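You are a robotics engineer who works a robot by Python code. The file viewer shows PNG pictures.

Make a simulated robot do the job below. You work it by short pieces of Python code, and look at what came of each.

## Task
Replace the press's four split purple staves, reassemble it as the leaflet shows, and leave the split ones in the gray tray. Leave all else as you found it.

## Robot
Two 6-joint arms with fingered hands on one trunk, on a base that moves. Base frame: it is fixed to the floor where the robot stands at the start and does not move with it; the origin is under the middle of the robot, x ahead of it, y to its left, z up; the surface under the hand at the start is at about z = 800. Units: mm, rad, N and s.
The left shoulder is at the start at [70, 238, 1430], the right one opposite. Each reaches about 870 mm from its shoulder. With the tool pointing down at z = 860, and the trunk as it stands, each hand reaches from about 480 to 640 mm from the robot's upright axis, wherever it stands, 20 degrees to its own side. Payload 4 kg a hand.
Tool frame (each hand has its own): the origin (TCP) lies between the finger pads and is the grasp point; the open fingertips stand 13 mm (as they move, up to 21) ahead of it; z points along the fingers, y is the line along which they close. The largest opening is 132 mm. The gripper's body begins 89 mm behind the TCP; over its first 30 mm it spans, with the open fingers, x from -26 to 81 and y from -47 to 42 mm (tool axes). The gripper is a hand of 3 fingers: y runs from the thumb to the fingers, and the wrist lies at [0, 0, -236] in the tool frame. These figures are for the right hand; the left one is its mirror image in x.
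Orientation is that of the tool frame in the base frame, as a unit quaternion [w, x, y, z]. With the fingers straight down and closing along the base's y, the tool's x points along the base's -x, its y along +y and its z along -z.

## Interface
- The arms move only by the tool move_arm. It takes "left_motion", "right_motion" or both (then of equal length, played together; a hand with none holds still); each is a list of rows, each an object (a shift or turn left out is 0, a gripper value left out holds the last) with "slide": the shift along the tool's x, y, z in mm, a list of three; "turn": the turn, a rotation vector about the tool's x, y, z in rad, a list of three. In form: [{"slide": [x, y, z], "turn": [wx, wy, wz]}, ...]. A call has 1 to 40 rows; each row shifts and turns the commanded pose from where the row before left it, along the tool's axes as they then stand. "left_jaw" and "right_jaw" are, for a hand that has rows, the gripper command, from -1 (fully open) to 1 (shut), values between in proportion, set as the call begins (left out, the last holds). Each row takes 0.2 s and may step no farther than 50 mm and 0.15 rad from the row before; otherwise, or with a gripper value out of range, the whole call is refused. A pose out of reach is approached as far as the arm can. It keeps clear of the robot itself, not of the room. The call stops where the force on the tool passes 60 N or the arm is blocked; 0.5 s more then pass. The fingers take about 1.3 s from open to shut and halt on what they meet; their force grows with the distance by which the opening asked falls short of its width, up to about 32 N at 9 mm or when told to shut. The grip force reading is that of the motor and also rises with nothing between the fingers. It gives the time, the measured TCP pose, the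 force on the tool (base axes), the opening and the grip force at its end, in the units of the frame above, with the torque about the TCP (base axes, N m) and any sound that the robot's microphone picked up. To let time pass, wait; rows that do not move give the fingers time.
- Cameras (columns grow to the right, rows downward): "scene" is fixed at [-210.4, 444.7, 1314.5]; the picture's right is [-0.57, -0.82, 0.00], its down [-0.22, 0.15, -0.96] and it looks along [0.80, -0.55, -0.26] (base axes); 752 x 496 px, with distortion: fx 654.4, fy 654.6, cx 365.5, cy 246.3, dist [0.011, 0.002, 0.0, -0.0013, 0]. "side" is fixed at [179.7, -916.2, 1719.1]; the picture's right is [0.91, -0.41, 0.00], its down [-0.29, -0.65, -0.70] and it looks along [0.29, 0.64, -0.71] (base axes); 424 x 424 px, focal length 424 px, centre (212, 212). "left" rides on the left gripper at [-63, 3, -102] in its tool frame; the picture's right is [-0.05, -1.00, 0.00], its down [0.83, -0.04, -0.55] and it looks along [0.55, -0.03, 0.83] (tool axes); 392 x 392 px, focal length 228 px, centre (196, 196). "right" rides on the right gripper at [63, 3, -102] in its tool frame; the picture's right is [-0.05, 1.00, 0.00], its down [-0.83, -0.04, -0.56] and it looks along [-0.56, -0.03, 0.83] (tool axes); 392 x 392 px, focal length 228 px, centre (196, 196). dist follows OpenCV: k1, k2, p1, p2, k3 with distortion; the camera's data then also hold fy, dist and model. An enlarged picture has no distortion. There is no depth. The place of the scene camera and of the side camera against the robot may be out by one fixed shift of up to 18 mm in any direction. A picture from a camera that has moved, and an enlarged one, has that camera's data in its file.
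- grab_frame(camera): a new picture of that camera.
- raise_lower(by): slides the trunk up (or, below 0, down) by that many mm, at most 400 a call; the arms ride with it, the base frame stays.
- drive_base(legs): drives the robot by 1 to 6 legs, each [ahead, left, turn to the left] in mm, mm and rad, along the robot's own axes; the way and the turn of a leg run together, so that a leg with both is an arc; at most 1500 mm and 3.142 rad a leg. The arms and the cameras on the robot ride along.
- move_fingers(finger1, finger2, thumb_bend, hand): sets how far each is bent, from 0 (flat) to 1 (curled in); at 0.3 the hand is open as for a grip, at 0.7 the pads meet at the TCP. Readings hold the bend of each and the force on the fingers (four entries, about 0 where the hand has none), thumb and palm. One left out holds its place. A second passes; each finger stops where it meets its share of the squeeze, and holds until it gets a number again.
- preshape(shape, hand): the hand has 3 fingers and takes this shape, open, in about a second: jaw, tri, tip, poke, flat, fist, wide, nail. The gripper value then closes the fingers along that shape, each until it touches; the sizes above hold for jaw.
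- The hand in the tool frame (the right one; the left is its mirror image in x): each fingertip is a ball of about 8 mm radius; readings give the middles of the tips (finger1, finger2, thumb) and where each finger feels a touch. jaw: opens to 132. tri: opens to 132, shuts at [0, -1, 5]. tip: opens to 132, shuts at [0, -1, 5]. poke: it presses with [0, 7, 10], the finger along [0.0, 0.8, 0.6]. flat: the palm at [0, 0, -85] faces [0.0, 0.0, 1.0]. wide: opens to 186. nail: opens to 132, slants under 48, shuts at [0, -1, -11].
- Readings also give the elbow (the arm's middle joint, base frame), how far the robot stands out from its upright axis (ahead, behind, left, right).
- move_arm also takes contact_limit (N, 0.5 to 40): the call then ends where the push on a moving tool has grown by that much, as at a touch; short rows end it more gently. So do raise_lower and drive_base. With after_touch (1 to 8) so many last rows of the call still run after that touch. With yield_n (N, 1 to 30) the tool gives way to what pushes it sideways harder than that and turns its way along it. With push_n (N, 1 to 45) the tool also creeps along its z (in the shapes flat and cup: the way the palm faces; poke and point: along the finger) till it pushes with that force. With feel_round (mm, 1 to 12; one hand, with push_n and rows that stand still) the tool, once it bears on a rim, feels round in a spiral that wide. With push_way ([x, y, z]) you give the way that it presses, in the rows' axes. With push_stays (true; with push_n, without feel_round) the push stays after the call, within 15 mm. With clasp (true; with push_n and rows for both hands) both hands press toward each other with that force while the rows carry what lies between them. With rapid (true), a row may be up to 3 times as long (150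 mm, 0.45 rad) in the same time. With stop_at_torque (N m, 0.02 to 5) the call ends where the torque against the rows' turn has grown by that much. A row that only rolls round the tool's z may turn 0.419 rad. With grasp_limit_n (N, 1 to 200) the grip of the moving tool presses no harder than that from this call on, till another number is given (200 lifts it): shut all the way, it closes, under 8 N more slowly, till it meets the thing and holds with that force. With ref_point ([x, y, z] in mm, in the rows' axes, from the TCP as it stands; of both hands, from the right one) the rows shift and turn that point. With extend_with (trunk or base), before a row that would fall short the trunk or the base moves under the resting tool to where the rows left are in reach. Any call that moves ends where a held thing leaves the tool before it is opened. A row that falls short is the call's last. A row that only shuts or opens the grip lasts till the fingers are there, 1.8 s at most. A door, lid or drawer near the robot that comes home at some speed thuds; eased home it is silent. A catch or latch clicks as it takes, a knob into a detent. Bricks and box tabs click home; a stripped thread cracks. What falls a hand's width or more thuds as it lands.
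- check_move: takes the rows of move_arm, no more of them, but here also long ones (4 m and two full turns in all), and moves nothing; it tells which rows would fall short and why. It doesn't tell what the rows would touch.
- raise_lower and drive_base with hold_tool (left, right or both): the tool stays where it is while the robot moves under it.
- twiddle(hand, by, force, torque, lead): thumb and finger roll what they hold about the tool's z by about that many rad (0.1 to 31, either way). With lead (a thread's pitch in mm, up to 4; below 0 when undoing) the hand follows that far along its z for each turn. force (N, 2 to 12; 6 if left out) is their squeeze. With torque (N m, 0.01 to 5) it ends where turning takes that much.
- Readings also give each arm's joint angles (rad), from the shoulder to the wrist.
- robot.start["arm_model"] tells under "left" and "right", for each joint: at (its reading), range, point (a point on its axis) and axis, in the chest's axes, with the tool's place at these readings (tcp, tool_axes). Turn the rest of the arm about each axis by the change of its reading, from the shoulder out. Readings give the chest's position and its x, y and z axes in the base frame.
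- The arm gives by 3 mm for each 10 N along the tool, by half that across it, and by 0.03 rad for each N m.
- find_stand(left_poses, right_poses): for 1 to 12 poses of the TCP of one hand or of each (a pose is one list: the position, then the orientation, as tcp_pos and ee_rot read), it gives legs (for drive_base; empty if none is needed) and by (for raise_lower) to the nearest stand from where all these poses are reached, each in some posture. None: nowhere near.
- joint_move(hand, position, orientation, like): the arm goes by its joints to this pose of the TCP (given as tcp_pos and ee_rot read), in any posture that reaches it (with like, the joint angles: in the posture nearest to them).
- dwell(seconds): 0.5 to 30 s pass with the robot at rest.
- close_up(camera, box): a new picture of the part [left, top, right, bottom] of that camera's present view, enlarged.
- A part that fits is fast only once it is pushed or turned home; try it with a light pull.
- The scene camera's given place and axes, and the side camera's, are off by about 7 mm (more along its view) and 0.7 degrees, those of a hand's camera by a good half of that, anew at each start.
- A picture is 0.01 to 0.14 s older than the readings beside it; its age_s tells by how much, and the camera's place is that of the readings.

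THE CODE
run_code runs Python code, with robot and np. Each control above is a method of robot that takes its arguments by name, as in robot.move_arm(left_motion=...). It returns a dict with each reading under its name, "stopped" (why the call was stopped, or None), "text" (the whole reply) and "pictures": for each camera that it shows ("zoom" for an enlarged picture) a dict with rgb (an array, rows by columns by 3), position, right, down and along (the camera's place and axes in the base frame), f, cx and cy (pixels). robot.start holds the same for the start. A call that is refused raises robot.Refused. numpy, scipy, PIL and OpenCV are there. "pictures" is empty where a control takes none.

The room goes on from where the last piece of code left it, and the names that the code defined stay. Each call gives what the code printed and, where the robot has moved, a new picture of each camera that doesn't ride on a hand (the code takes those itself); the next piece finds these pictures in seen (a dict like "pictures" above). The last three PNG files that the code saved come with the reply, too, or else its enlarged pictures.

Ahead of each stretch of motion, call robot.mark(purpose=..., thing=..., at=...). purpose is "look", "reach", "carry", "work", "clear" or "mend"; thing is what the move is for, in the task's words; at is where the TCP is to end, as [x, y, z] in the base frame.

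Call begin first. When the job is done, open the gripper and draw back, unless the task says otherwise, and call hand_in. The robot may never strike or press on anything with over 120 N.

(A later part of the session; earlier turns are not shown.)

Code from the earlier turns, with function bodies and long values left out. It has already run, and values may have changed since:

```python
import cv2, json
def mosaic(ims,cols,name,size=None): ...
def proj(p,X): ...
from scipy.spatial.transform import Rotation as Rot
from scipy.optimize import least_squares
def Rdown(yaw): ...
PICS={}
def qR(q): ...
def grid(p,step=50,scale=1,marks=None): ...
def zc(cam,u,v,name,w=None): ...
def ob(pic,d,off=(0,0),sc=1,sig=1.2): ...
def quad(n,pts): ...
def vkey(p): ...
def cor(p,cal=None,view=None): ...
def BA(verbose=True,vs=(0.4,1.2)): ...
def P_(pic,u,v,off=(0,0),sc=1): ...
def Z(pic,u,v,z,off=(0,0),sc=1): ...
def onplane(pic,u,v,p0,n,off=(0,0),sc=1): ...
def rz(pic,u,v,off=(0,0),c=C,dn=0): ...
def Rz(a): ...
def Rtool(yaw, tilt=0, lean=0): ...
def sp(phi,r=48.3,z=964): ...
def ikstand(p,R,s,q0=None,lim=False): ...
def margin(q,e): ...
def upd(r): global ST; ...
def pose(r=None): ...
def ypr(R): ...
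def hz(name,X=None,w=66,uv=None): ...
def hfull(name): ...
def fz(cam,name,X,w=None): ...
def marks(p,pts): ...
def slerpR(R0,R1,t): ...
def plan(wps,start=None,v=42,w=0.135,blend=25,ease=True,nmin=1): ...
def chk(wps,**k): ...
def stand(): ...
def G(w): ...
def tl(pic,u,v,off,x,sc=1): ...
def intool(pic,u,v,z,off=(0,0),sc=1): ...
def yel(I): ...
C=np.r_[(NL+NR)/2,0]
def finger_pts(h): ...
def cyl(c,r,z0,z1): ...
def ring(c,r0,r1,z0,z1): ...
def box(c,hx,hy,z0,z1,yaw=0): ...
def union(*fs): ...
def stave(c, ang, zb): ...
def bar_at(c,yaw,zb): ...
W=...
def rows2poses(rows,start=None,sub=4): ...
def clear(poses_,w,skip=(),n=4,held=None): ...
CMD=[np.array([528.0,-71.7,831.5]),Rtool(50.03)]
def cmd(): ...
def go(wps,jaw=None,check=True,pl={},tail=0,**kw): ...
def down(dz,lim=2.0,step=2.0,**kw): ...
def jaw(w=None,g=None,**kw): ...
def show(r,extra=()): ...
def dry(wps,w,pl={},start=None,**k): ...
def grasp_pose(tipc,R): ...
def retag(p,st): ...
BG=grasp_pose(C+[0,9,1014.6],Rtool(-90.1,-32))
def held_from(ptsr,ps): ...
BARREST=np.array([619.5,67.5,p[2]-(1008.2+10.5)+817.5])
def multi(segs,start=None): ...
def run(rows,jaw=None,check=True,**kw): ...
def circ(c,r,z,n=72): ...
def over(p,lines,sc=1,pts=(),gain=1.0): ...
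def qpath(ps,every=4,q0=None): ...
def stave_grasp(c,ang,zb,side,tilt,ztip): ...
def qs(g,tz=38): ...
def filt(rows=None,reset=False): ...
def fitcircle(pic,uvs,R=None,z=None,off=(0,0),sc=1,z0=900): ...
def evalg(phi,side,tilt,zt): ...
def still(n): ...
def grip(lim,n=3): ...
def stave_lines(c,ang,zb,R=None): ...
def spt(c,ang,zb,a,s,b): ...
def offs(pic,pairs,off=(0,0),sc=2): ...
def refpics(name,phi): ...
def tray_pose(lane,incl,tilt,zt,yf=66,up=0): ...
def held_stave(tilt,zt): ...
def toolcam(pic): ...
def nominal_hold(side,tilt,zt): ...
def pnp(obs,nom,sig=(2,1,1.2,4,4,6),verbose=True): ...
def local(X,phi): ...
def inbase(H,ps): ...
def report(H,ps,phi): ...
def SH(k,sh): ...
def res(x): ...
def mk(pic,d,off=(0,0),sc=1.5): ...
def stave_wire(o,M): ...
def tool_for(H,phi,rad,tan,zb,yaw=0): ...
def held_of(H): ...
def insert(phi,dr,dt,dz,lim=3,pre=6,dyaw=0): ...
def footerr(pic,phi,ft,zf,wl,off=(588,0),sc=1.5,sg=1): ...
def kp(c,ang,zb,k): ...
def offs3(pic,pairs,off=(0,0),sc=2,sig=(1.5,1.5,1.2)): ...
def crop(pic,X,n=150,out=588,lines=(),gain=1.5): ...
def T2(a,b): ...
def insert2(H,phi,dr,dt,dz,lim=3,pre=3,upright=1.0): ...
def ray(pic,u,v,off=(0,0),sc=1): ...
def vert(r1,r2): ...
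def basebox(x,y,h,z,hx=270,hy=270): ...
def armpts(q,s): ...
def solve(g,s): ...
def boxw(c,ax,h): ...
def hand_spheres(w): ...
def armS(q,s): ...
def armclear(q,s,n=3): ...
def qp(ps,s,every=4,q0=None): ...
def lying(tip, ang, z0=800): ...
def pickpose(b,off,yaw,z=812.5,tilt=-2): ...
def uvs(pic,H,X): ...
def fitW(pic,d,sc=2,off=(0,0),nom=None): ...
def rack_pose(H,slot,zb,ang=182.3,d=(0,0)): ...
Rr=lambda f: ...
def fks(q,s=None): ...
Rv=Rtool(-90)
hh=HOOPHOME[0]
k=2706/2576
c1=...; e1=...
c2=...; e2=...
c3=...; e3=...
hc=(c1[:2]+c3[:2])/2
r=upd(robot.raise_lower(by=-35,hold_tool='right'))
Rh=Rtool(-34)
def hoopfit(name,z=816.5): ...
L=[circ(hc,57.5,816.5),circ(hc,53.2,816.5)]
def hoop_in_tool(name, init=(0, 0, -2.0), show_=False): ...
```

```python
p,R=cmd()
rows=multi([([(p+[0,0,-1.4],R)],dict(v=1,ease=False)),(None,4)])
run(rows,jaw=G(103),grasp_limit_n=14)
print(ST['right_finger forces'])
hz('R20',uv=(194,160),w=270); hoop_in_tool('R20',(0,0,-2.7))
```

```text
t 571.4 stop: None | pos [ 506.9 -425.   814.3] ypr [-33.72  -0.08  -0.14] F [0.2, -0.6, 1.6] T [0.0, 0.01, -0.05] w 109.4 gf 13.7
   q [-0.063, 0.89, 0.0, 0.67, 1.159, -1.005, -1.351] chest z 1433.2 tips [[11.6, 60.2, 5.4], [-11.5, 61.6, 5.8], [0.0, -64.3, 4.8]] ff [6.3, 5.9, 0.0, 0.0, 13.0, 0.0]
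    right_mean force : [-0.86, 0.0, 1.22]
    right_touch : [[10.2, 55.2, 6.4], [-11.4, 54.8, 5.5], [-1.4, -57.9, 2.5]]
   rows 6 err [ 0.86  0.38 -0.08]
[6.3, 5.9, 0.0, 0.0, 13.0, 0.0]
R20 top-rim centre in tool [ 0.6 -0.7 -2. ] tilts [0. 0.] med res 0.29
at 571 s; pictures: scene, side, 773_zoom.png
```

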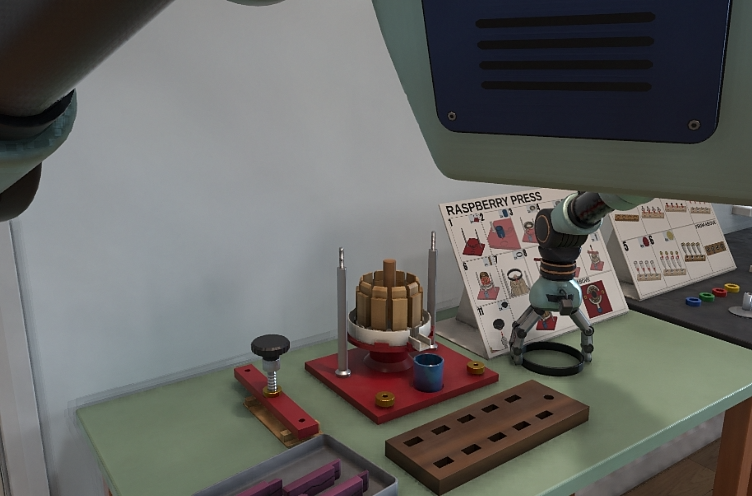

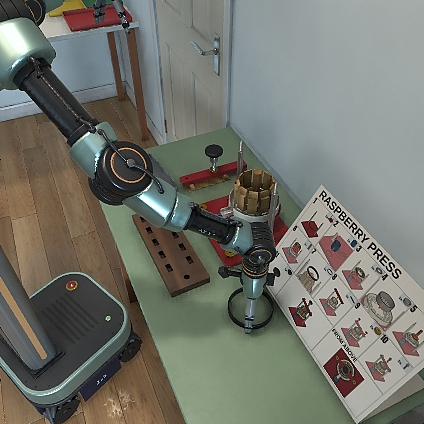

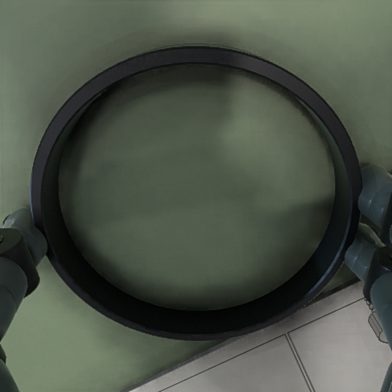

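```python
W.pop('hoop',None)
robot.mark(purpose='carry',thing='hoop',at=list(map(float,hh)))
p,R=cmd()
rows=multi([([(p+[0,0,7],R)],dict(v=2.5,ease=False)),([(np.array([502,-410,828.]),Rtool(-40)),(np.array([500,-385,834.]),Rtool(-50))],dict(v=10,w=.06,blend=8))])
run(rows)
hz('R21',uv=(194,160),w=270); hoop_in_tool('R21',(0,0,-2.))
```

```text
t 573.8 stop: None | pos [ 500.8 -385.   833.3] ypr [-50.16   0.15  -0.06] F [0.1, -0.2, -1.8] T [-0.01, -0.05, 0.04] w 109.4 gf 13.6
   q [-0.281, 0.953, 0.0, 1.023, 1.176, -1.014, -0.789] chest z 1433.1 tips [[11.6, 60.2, 5.4], [-11.5, 61.6, 5.8], [0.0, -64.3, 4.8]] ff [6.8, 6.1, 0.0, 0.0, 12.8, 0.0]
    right_touch : [[9.9, 55.4, 6.4], [-10.8, 55.0, 5.8], [-1.0, -58.4, 1.9]]
   rows 10 err [ 0.8 -0.  -0.7]
R21 top-rim centre in tool [ 0.7 -0.6 -1.6] tilts [ 0.1 -0.8] med res 0.29
at 574 s; pictures: scene, side, 777_zoom.png
```

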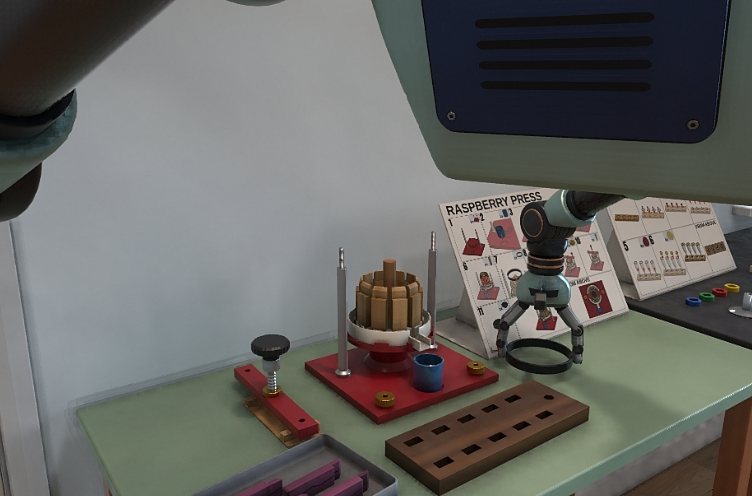

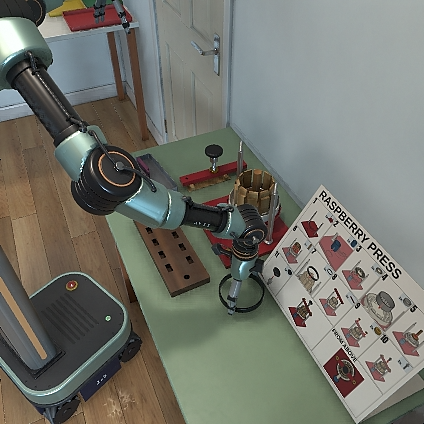

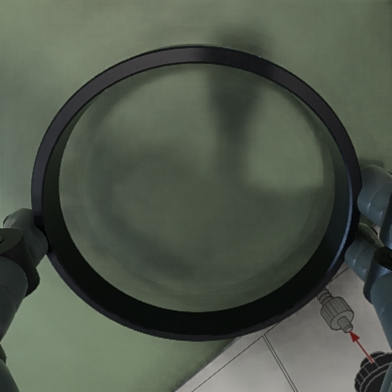

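```python
r=upd(robot.raise_lower(by=33,contact_limit=10)); show(r); CMD[0][2]+=33; filt()
hz('R22',uv=(194,160),w=270); x_=hoop_in_tool('R22',(.7,-.6,-1.6))
assert abs(x_[0]-.7)<1 and x_[2]<-.8
x0,y0,h0=ST['robot x, y, heading']; S0=(x0,y0,np.degrees(h0),ST['chest position'][2]-1428.5)
heldH=np.array([[.7+55.3*np.cos(a),-.6+55.3*np.sin(a),z,2.5] for a in np.linspace(0,6.28,60) for z in (1,12)])
wps=[(np.array([512,-335,900.]),Rtool(-66)),(np.array([528,-265,950.]),Rtool(-84))]
rows=dry(wps,112,pl=dict(v=20,w=.06,blend=20),held=heldH); print(qp(rows2poses(rows,cmd()),S0,12))
run(rows)
hz('R23',uv=(194,160),w=270); x_=hoop_in_tool('R23',(.7,-.6,-1.6))
```

```text
t 576.4 stop: None | pos [ 501.1 -385.5  866.9] ypr [-50.05   0.05  -0.1 ] F [0.0, 0.6, -1.5] T [0.04, 0.02, -0.02] w 109.4 gf 14.0
   q [-0.298, 0.969, 0.0, 1.044, 1.189, -1.012, -0.777] chest z 1461.9 tips [[11.6, 60.2, 5.4], [-11.5, 61.6, 5.8], [0.0, -64.3, 4.8]] ff [6.8, 6.0, 0.0, 0.0, 12.8, 0.0]
    right_touch : [[10.5, 54.9, 5.9], [-11.1, 54.8, 6.7], [-0.8, -58.2, 2.1]]
R22 top-rim centre in tool [ 0.7 -0.6 -1.5] tilts [ 0.4 -0.9] med res 0.34
12 rows [(32.2, 's234', 'f1', 48), (36.8, 'leaflet', 'f2tip', 0), (39.4, 'postR', 'f2', 48), (40.0, 's198', 'held', 48)]
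[[ 500.53 -385.15  866.79   -0.26    0.95    0.      0.99    1.18   -1.03   -0.81    0.    143.5 ]
 [ 506.05 -361.02  882.77   -0.31    0.99    0.      1.13    1.16   -1.05   -0.55    0.    135.8 ]
 [ 513.4  -328.88  904.42   -0.34    1.03    0.      1.28    1.14   -1.09   -0.24    0.    134.8 ]
 [ 522.05 -291.02  931.41   -0.35    1.06    0.      1.43    1.12   -1.16    0.08    0.    141.2 ]
 [ 528.   -265.    950.     -0.32    1.07    0.      1.51    1.09   -1.22    0.27    0.    145.  ]]
t 579.1 stop: None | pos [ 528.  -263.9  950.1] ypr [-84.    -0.25  -0.07] F [-0.4, 0.2, -1.8] T [0.01, 0.0, -0.03] w 108.7 gf 13.6
   q [-0.347, 1.084, 0.0, 1.543, 1.087, -1.21, 0.304] chest z 1461.9 tips [[11.6, 60.2, 5.4], [-11.5, 61.6, 5.8], [0.0, -64.3, 4.8]] ff [7.1, 6.2, 0.0, 0.0, 13.2, 0.0]
    right_touch : [[10.5, 55.3, 5.8], [-11.6, 54.3, 6.2], [-0.9, -57.3, 1.9]]
   rows 12 err [0.  1.1 0.1]
R23 top-rim centre in tool [ 0.6 -0.6 -1.6] tilts [0.7 0.1] med res 0.44
at 579 s; pictures: scene, side, 780_zoom.png, 783_zoom.png
```

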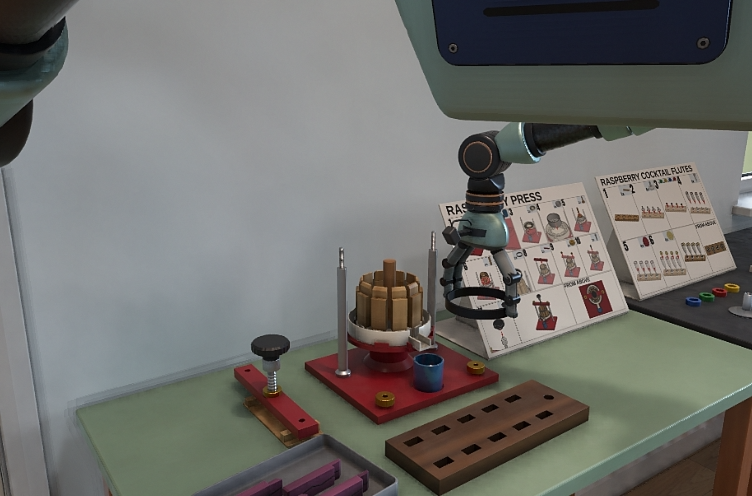

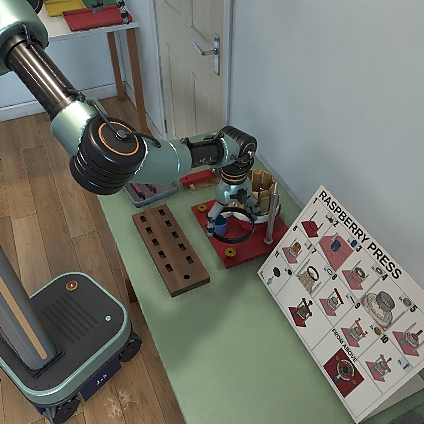

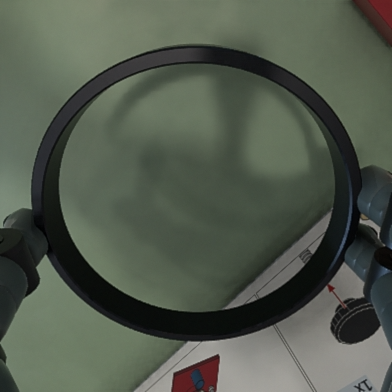

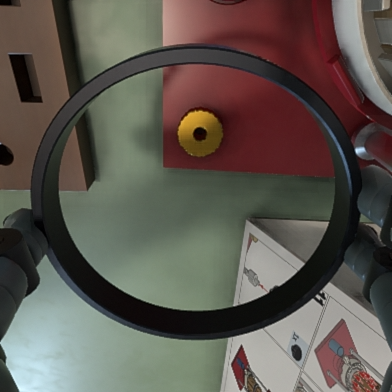

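```python
tg=np.array([647.8,-167.5,989.])
rows=multi([([(np.array([543,-208,1008.]),Rv),(np.array([572,-176,1031.]),Rv),(np.r_[tg[:2],1031],Rv)],dict(v=20,w=.06,blend=18)),([(tg,Rv)],dict(v=11))])
print(clear(rows2poses(rows,cmd())[:-14],112,held=heldH,n=4))
run(rows)
hz('R24',uv=(194,160),w=270); x_=hoop_in_tool('R24',(.7,-.6,-1.6)); X=np.r_[C[:2],975]; fz('scene','R24s',X,90); fz('side','R24d',X,60)
p,R=pose(); c_=p+R@[.65,-.6,14.4]; print(c_,cmd()[0])
L=[circ(c_,57.5,c_[2]+16),circ(c_,57.5,c_[2]),(circ(C,48.3,969.5),(255,255,0))]
mosaic([over('R24',L[2:],2,gain=1.5),over('R24s',L,1.2,gain=1.5),over('R24d',L,1.8,gain=1.5)],3,'r24.png')
```

```text
[(10.4, 's234', 'f1tip', 13), (13.1, 'stem', 'f1tip', 26), (14.0, 's198', 'f1tip', 14), (23.6, 's162', 'held', 18)]
t 583.2 stop: None | pos [ 647.  -167.2  988.8] ypr [-90.     0.08  -0.08] F [0.4, 0.3, -1.5] T [0.02, -0.05, -0.03] w 108.6 gf 14.0
   q [0.323, 0.67, 0.0, 1.236, 0.632, -1.621, 0.227] chest z 1462.7 tips [[11.5, 60.2, 5.8], [-11.5, 61.6, 5.8], [0.0, -64.3, 4.8]] ff [7.1, 6.1, 0.0, 0.1, 13.0, 0.0]
    right_touch : [[10.9, 54.6, 6.1], [-10.7, 55.5, 5.4], [-1.1, -57.8, 2.3]]
   rows 18 err [-0.8  0.3 -0.2]
R24 top-rim centre in tool [ 0.4 -0.7 -1.5] tilts [0.1 0.2] med res 0.43
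[ 646.42 -166.53  974.4 ] [ 647.34 -167.33  988.88]
at 583 s; pictures: scene, side
```

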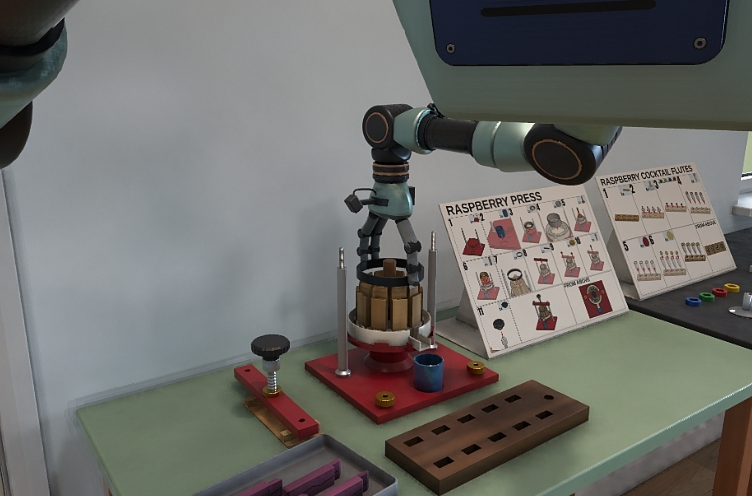

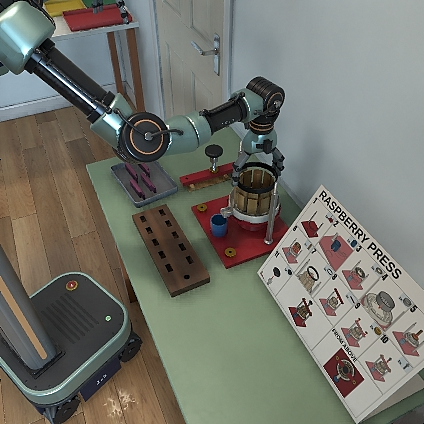

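View /workdir/runs/start0/r24.png

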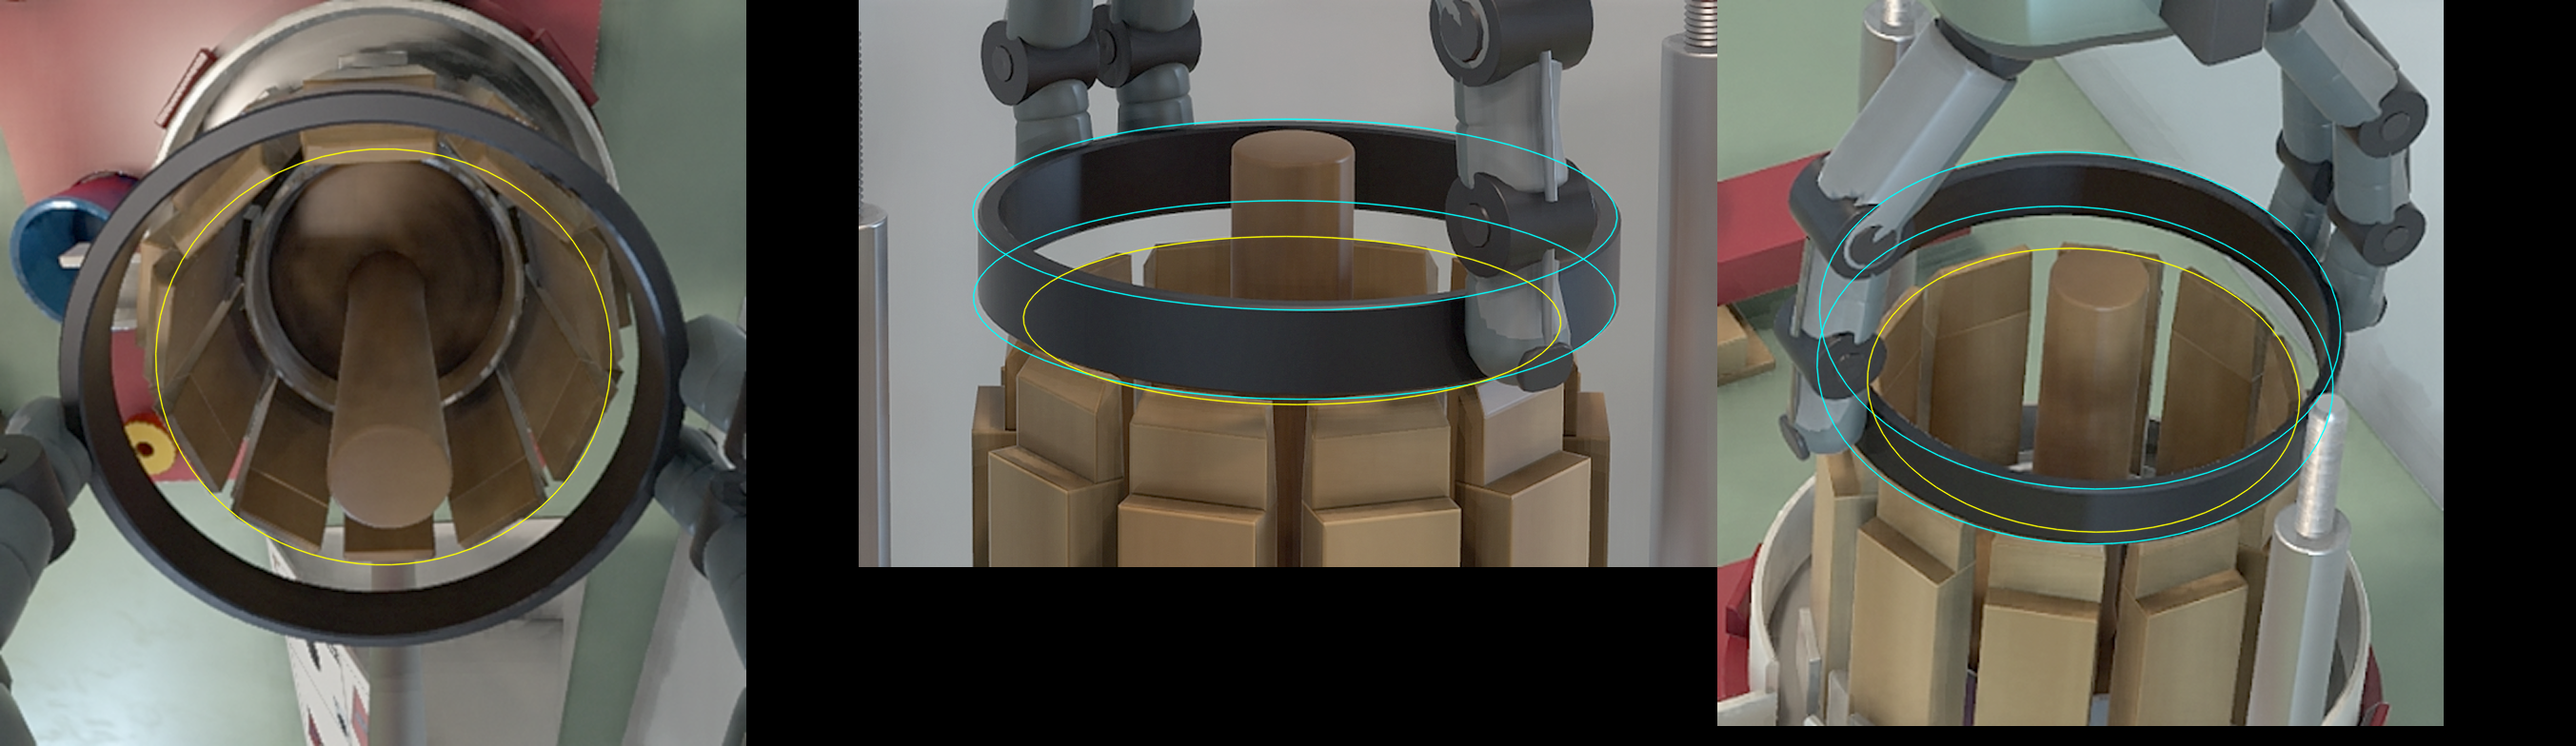

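```python
p,R=cmd(); p2=p+[2.0,.2,0]
rows=multi([([(p2+[0,0,-3],R)],dict(v=2.5,ease=False)),([(p2+[0,0,-27],R)],dict(v=2.5,ease=False))])
r=upd(robot.move_arm(right_motion=rows,contact_limit=5)); show(r)
if r['stopped']: CMD[0]=np.r_[p2[:2],pose()[0][2]]; filt()
else: filt(rows)
hz('R25',uv=(194,160),w=270); x_=hoop_in_tool('R25',(.7,-.6,-1.6)); X=np.r_[C[:2],960]; fz('scene','R25s',X,90); fz('side','R25d',X,60)
L=[circ(C,57.5,967.3),circ(C,57.5,951.5)]
mosaic([over('R25',[],2,gain=1.5),over('R25s',L,1.2,gain=1.5),over('R25d',L,1.8,gain=1.5)],3,'r25.png')
```

```text
t 586.3 stop: stopped in row 12 (right hand): the force on the tool changed by as much as was asked; the commanded pose now lies on the row's line, as far along as the tool got | pos [ 651.4 -166.9  965.5] ypr [-90.     0.08  -0.08] F [0.3, -0.4, -1.3] T [0.0, -0.03, 0.0] w 108.3 gf 14.0
   q [0.342, 0.634, 0.0, 1.155, 0.593, -1.567, 0.19] chest z 1462.6 tips [[11.5, 60.2, 5.8], [-11.5, 61.6, 5.8], [0.0, -64.3, 4.8]] ff [7.0, 6.2, 0.0, 0.0, 13.0, 0.0]
    right_touch : [[9.7, 54.8, 5.5], [-11.1, 55.2, 5.5], [-1.1, -57.0, 2.2]]
R25 top-rim centre in tool [ 0.4 -0.8 -1.7] tilts [0.1 0.1] med res 0.38
at 586 s; pictures: scene, side
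```

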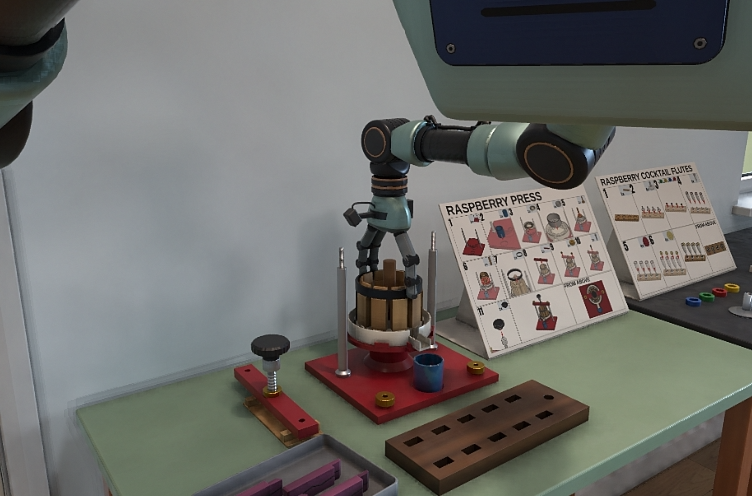

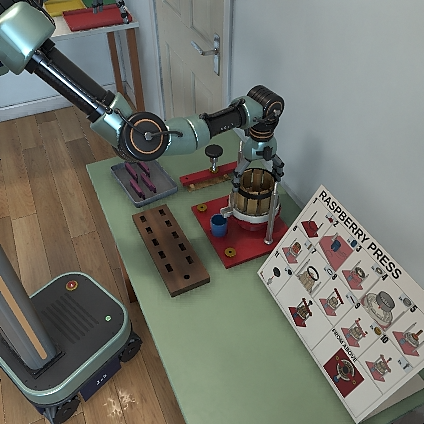

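View /workdir/runs/start0/r25.png

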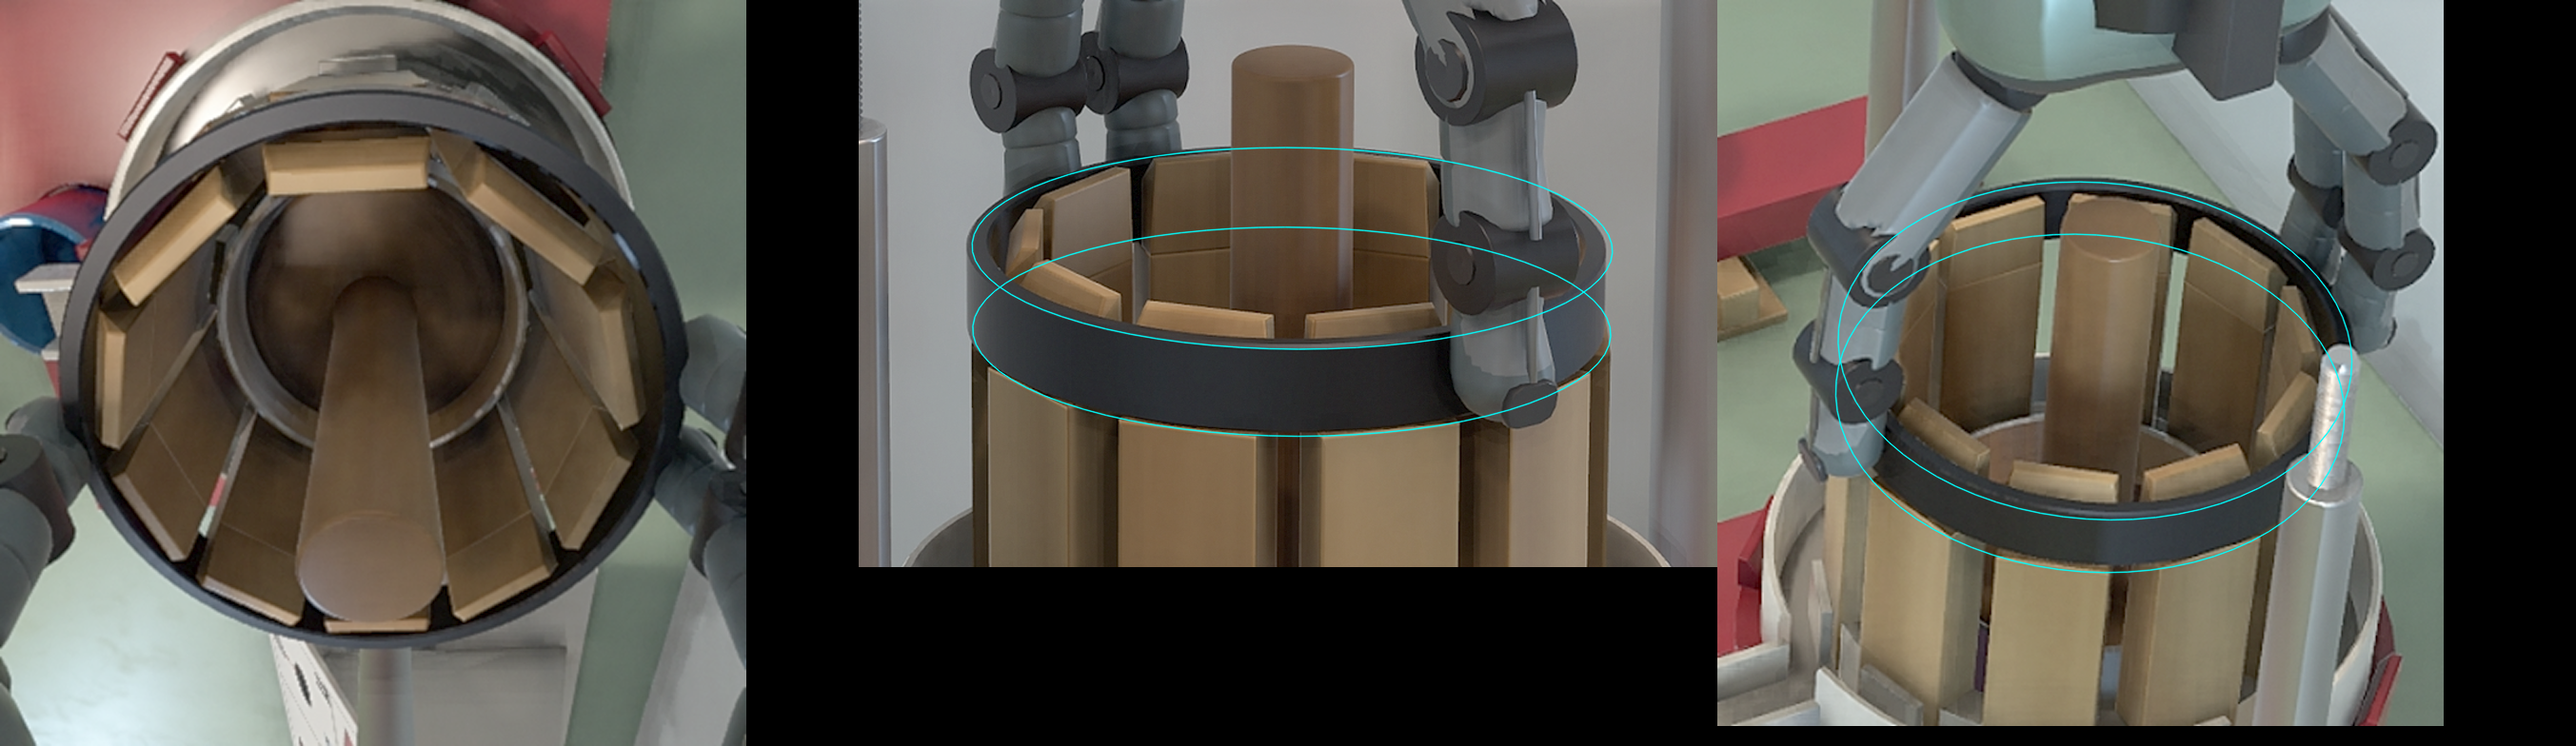

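```python
p,R=cmd(); p2=p+[-.7,-.5,0]
robot.mark(purpose='work',thing='hoop',at=list(map(float,p2+[0,0,-1])))
rows=multi([([(p2,R)],dict(v=1,ease=False)),([(p2+[0,0,-2.4],R)],dict(v=.8,ease=False))])
r=upd(robot.move_arm(right_motion=rows,contact_limit=8)); show(r)
if r['stopped']: CMD[0]=np.r_[p2[:2],pose()[0][2]]; filt()
else: filt(rows)
hz('R26',uv=(194,160),w=270); x_=hoop_in_tool('R26',(.7,-.6,-1.6))
robot.mark(purpose='clear',thing='hoop',at=[648,-167,1030])
W['hoop']=ring(C,53.2,57.5,951.5,967.5)
p,R=cmd()
rows=multi([([(p+[0,0,.6],R)],dict(v=1,ease=False)),(None,1),([(np.array([648.5,-167.3,1028.]),Rv)],dict(v=16))])
run(rows,jaw=G(126))
hz('R27',uv=(194,130),w=200); X=np.r_[C[:2],960]; fz('scene','R27s',X,90); fz('side','R27d',X,60)
L=[circ(C,57.5,967.3),circ(C,57.5,951.5)]
mosaic([over('R27',[],1.8,gain=1.5),over('R27s',L,1.2,gain=1.5),over('H1s',L,1.2,gain=1.5),over('R27d',L,1.7,gain=1.5)],2,'r27.png')
```

```text
t 587.3 stop: None | pos [ 649.2 -167.6  965.4] ypr [-89.92   0.08  -0.24] F [1.4, -0.3, 4.6] T [-0.02, 0.03, 0.02] w 108.6 gf 13.6
   q [0.337, 0.637, 0.0, 1.157, 0.595, -1.562, 0.19] chest z 1464.3 tips [[12.2, 60.8, 5.4], [-11.5, 61.6, 5.8], [0.0, -64.3, 4.8]] ff [7.0, 6.4, 0.1, 0.0, 12.6, 0.0]
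    right_touch : [[10.7, 54.9, 4.7], [-10.9, 54.6, 5.6], [0.1, -58.2, 1.3]]
R26 top-rim centre in tool [ 0.4 -0.7 -2. ] tilts [0.3 0.1] med res 0.33
t 591.1 stop: None | pos [ 648.  -165.7 1027.1] ypr [-89.84   0.    -0.  ] F [-0.5, -0.5, -0.5] T [-0.04, -0.03, -0.01] w 125.9 gf 0.1
   q [0.33, 0.717, 0.0, 1.328, 0.681, -1.71, 0.272] chest z 1462.1 tips [[11.9, 70.6, 5.5], [-12.0, 70.5, 5.8], [-0.4, -72.6, 3.9]] ff [0.0, 0.0, 0.0, 0.0, 0.0, 0.1]
   rows 8 err [-0.5  1.6 -0.9]
at 591 s; pictures: scene, side, r27.png
```

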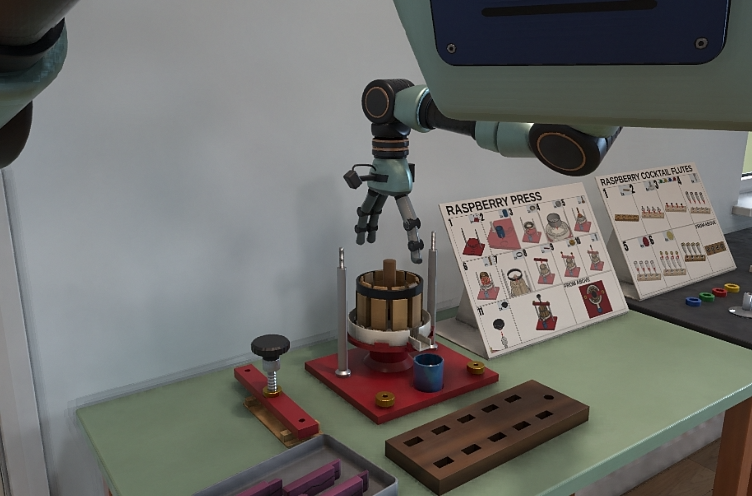

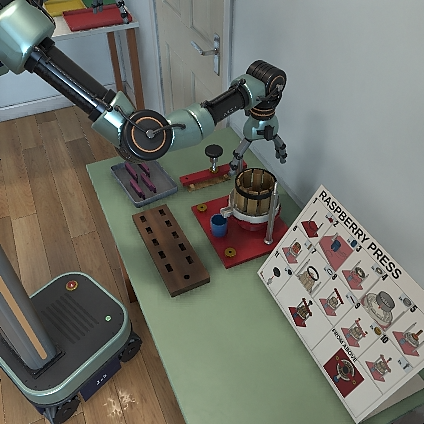

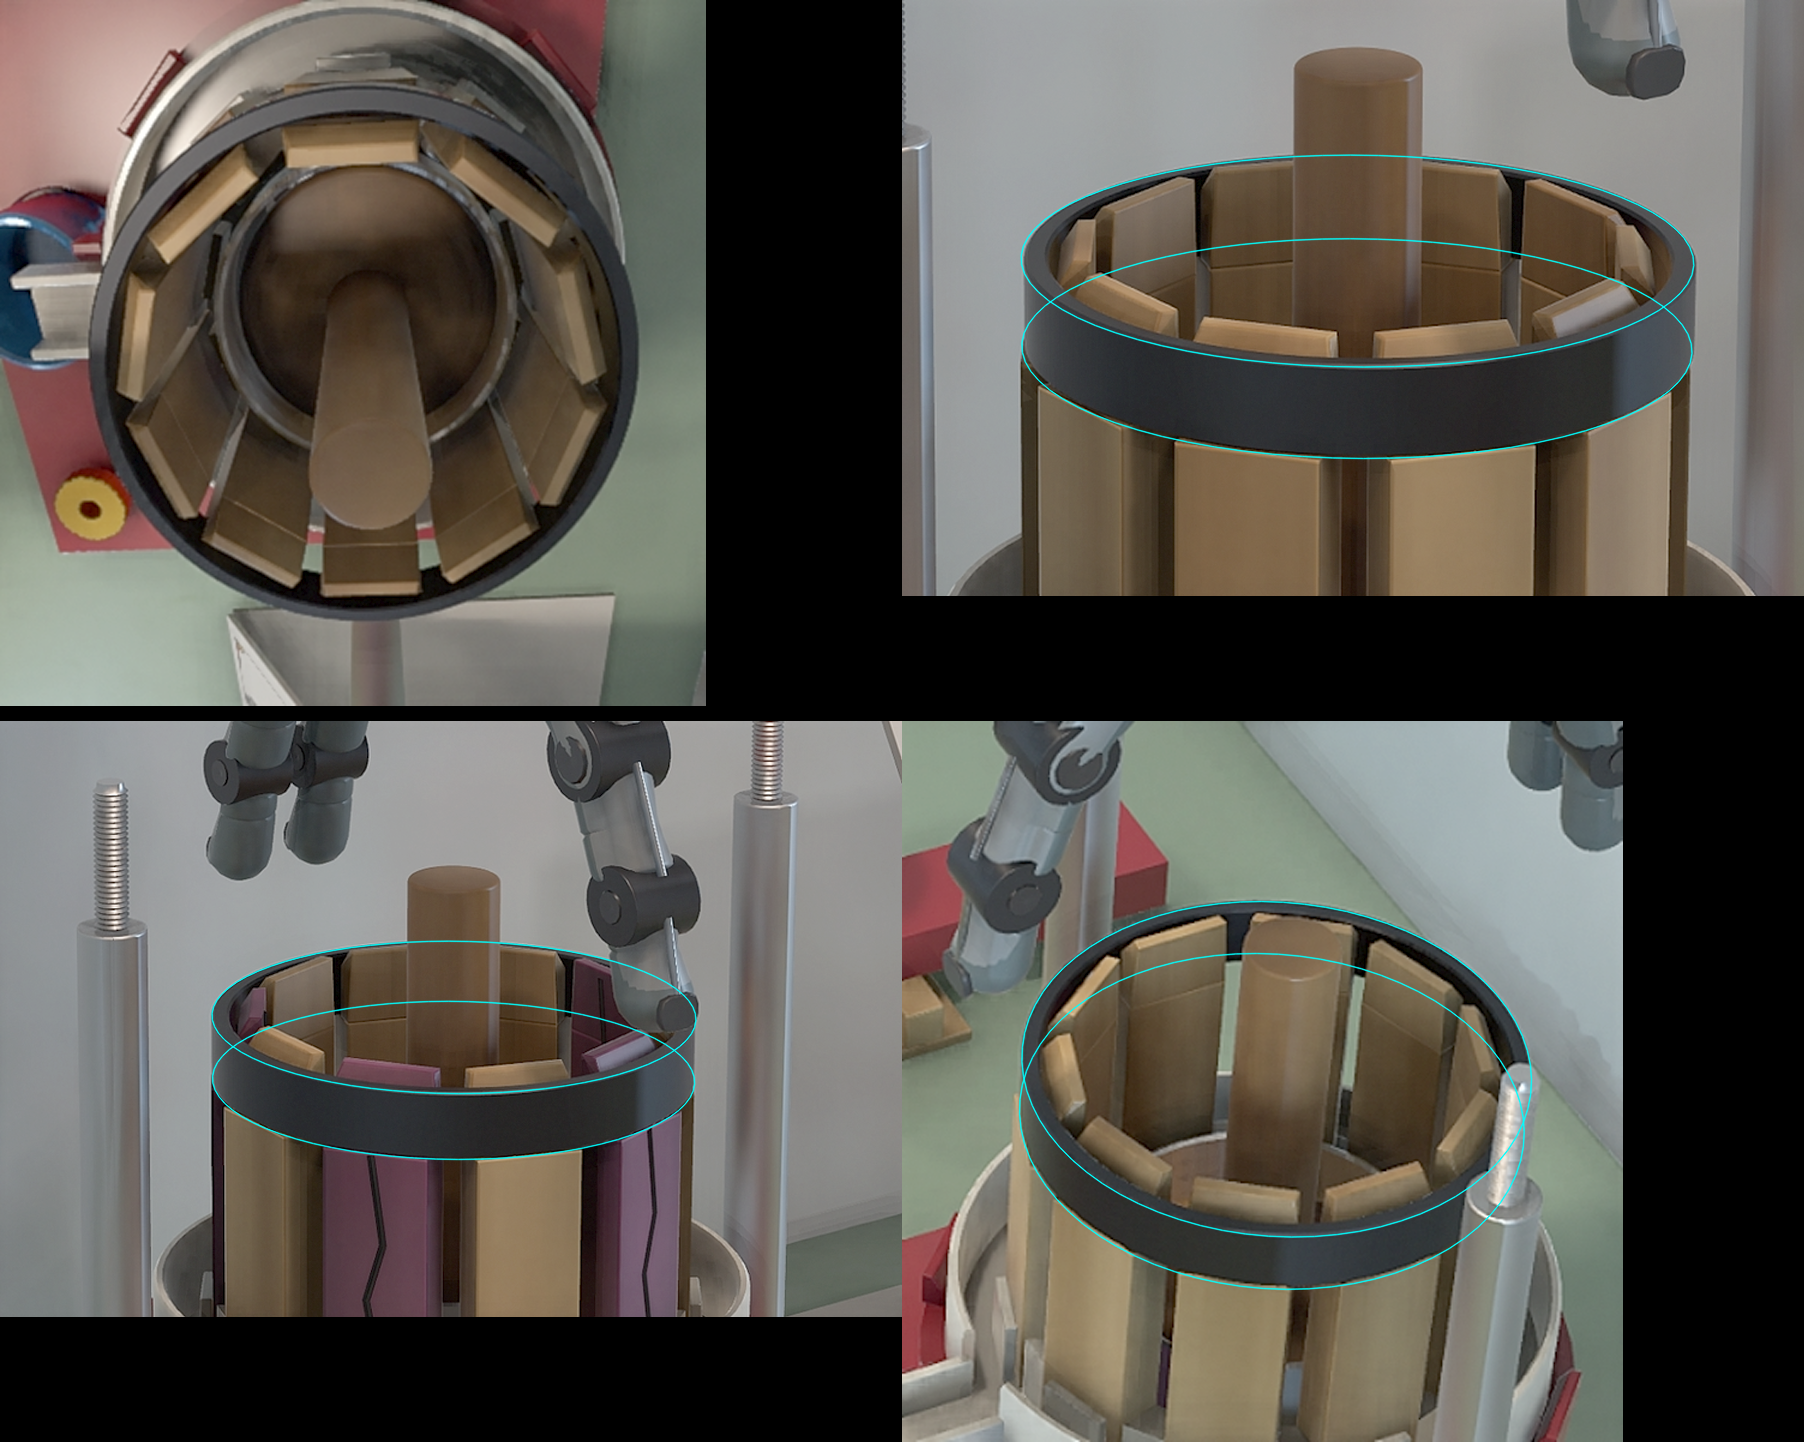

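View /workdir/runs/start0/r27.png

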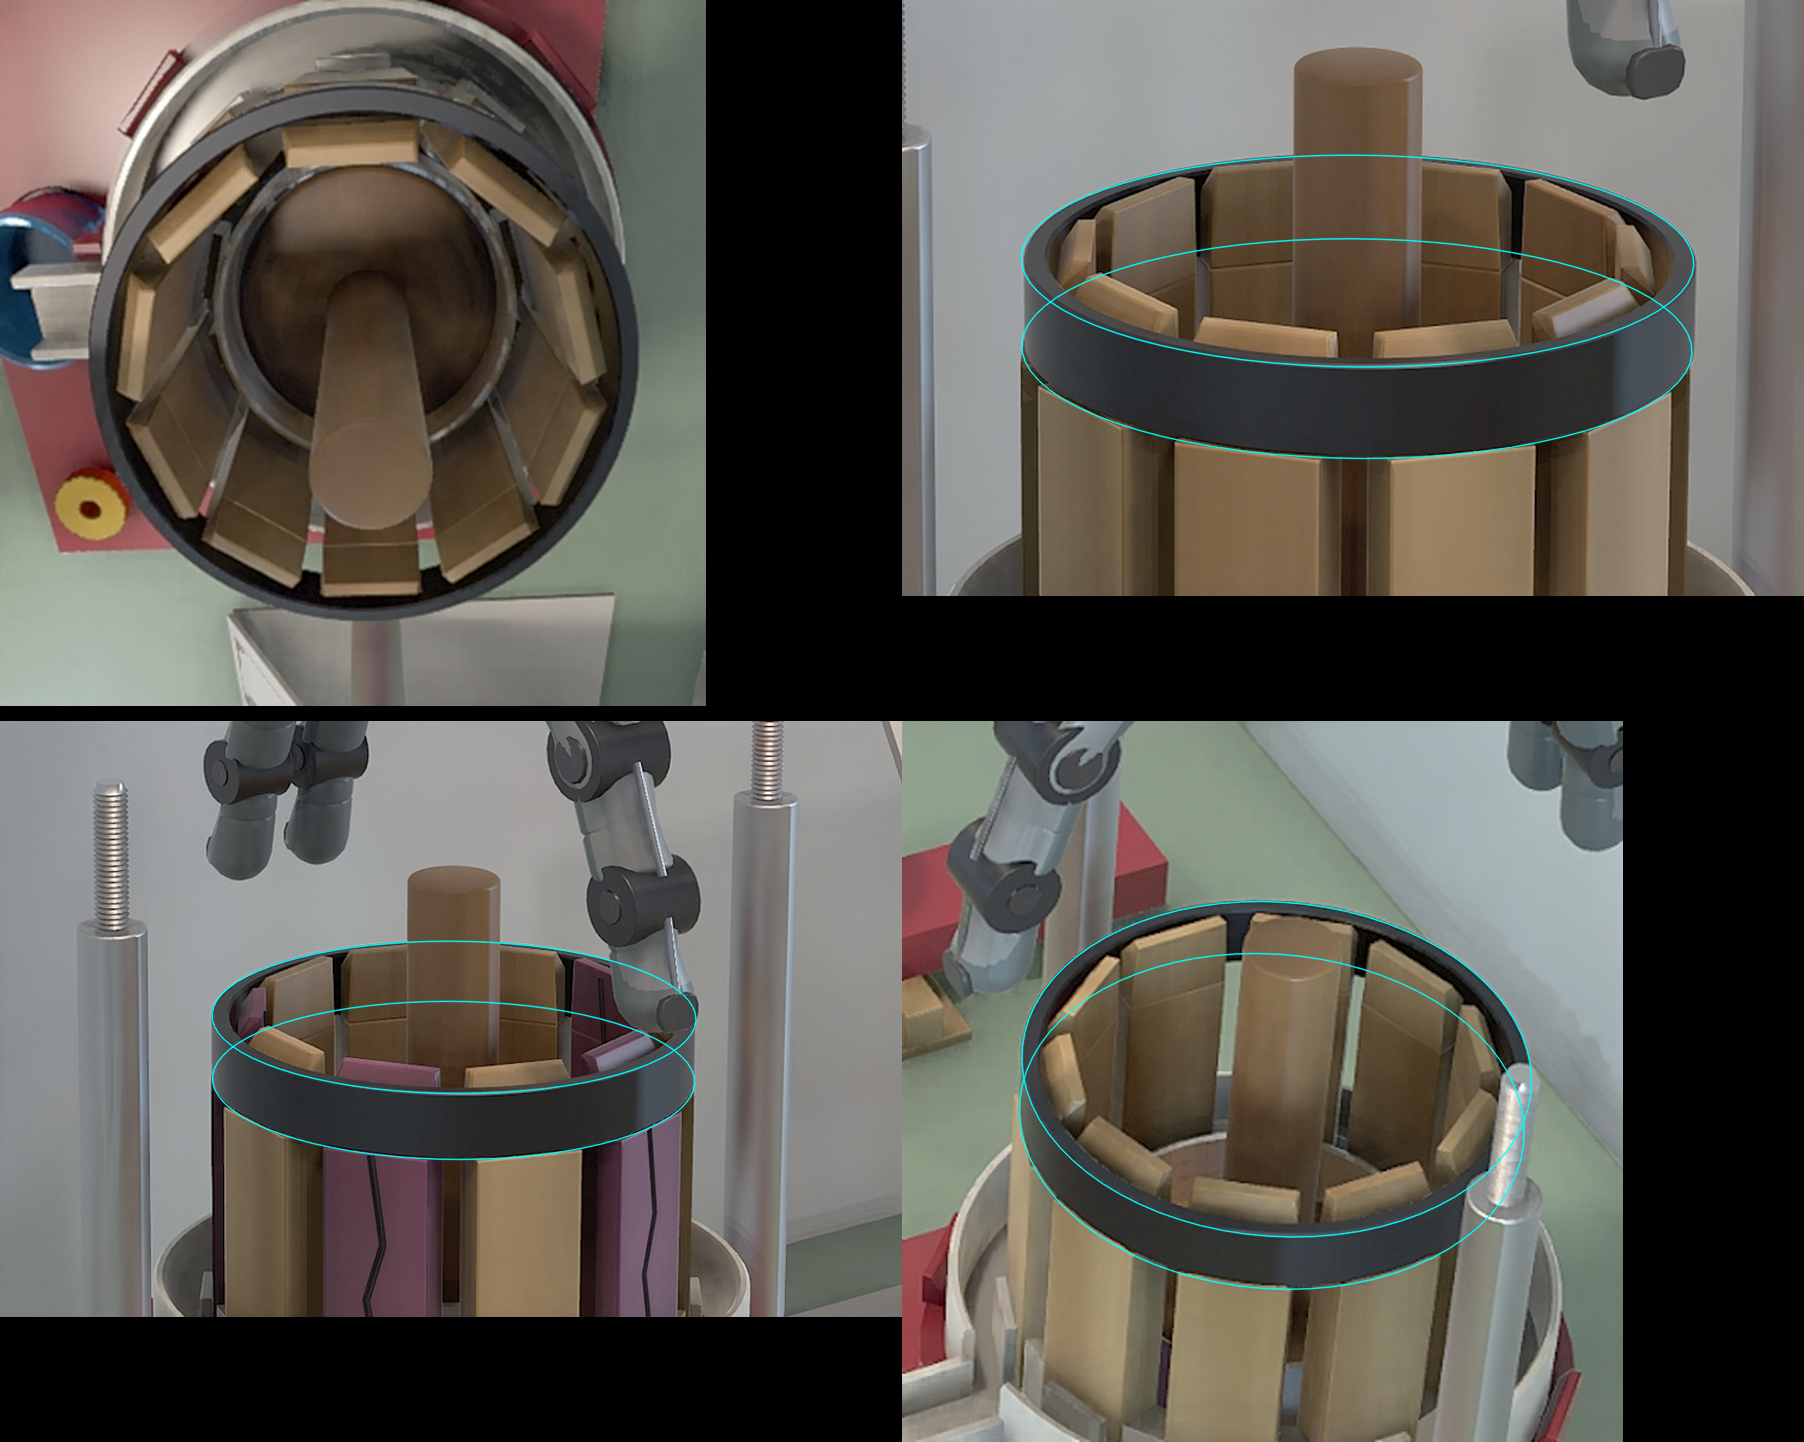

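```python
print(BG,BARREST)
for n_ in ['B1','B2','B3','B4a','B5','B6','B7a']: print(n_,PICS[n_]['tcp'].round(1),ypr(PICS[n_]['R']))
fz('scene','U1',np.array([630,68,840.]),150); fz('side','U1d',np.array([630,68,840.]),85)
mosaic([over('B3',[],1.6,gain=1.4),over('B5',[],1.6,gain=1.4),over('B7a',[],1.6,gain=1.4),over('B5s',[],.84,gain=1.4)[:, :627],over('U1',[],.84,gain=1.4)[:,:627],over('U1d',[],1.47,gain=1.4)],3,'u1.png')
```

```text
(array([ 648.44, -156.02, 1018.67]), array([[ 0.  ,  1.  , -0.  ],
       [ 0.85, -0.  , -0.53],
       [-0.53,  0.  , -0.85]])) [619.5   67.5  828.86]
B1 [ 648.  -116.1 1047.4] [-90.03 -15.06   0.15]
B2 [ 648.3 -130.5 1019.6] [-90.12 -15.08  -0.02]
B3 [ 648.8 -131.7 1033.7] [-90.06 -14.87   0.08]
B4a [ 648.5 -131.  1027.2] [-90.11 -15.06   0.  ]
B5 [ 648.3 -156.  1018.3] [-90.14 -32.    -0.02]
B6 [ 648.3 -156.3 1018.1] [-90.14 -32.02  -0.09]
B7a [ 648.7 -156.5 1030. ] [-90.03 -33.22   0.02]
at 591 s; pictures: u1.png
```

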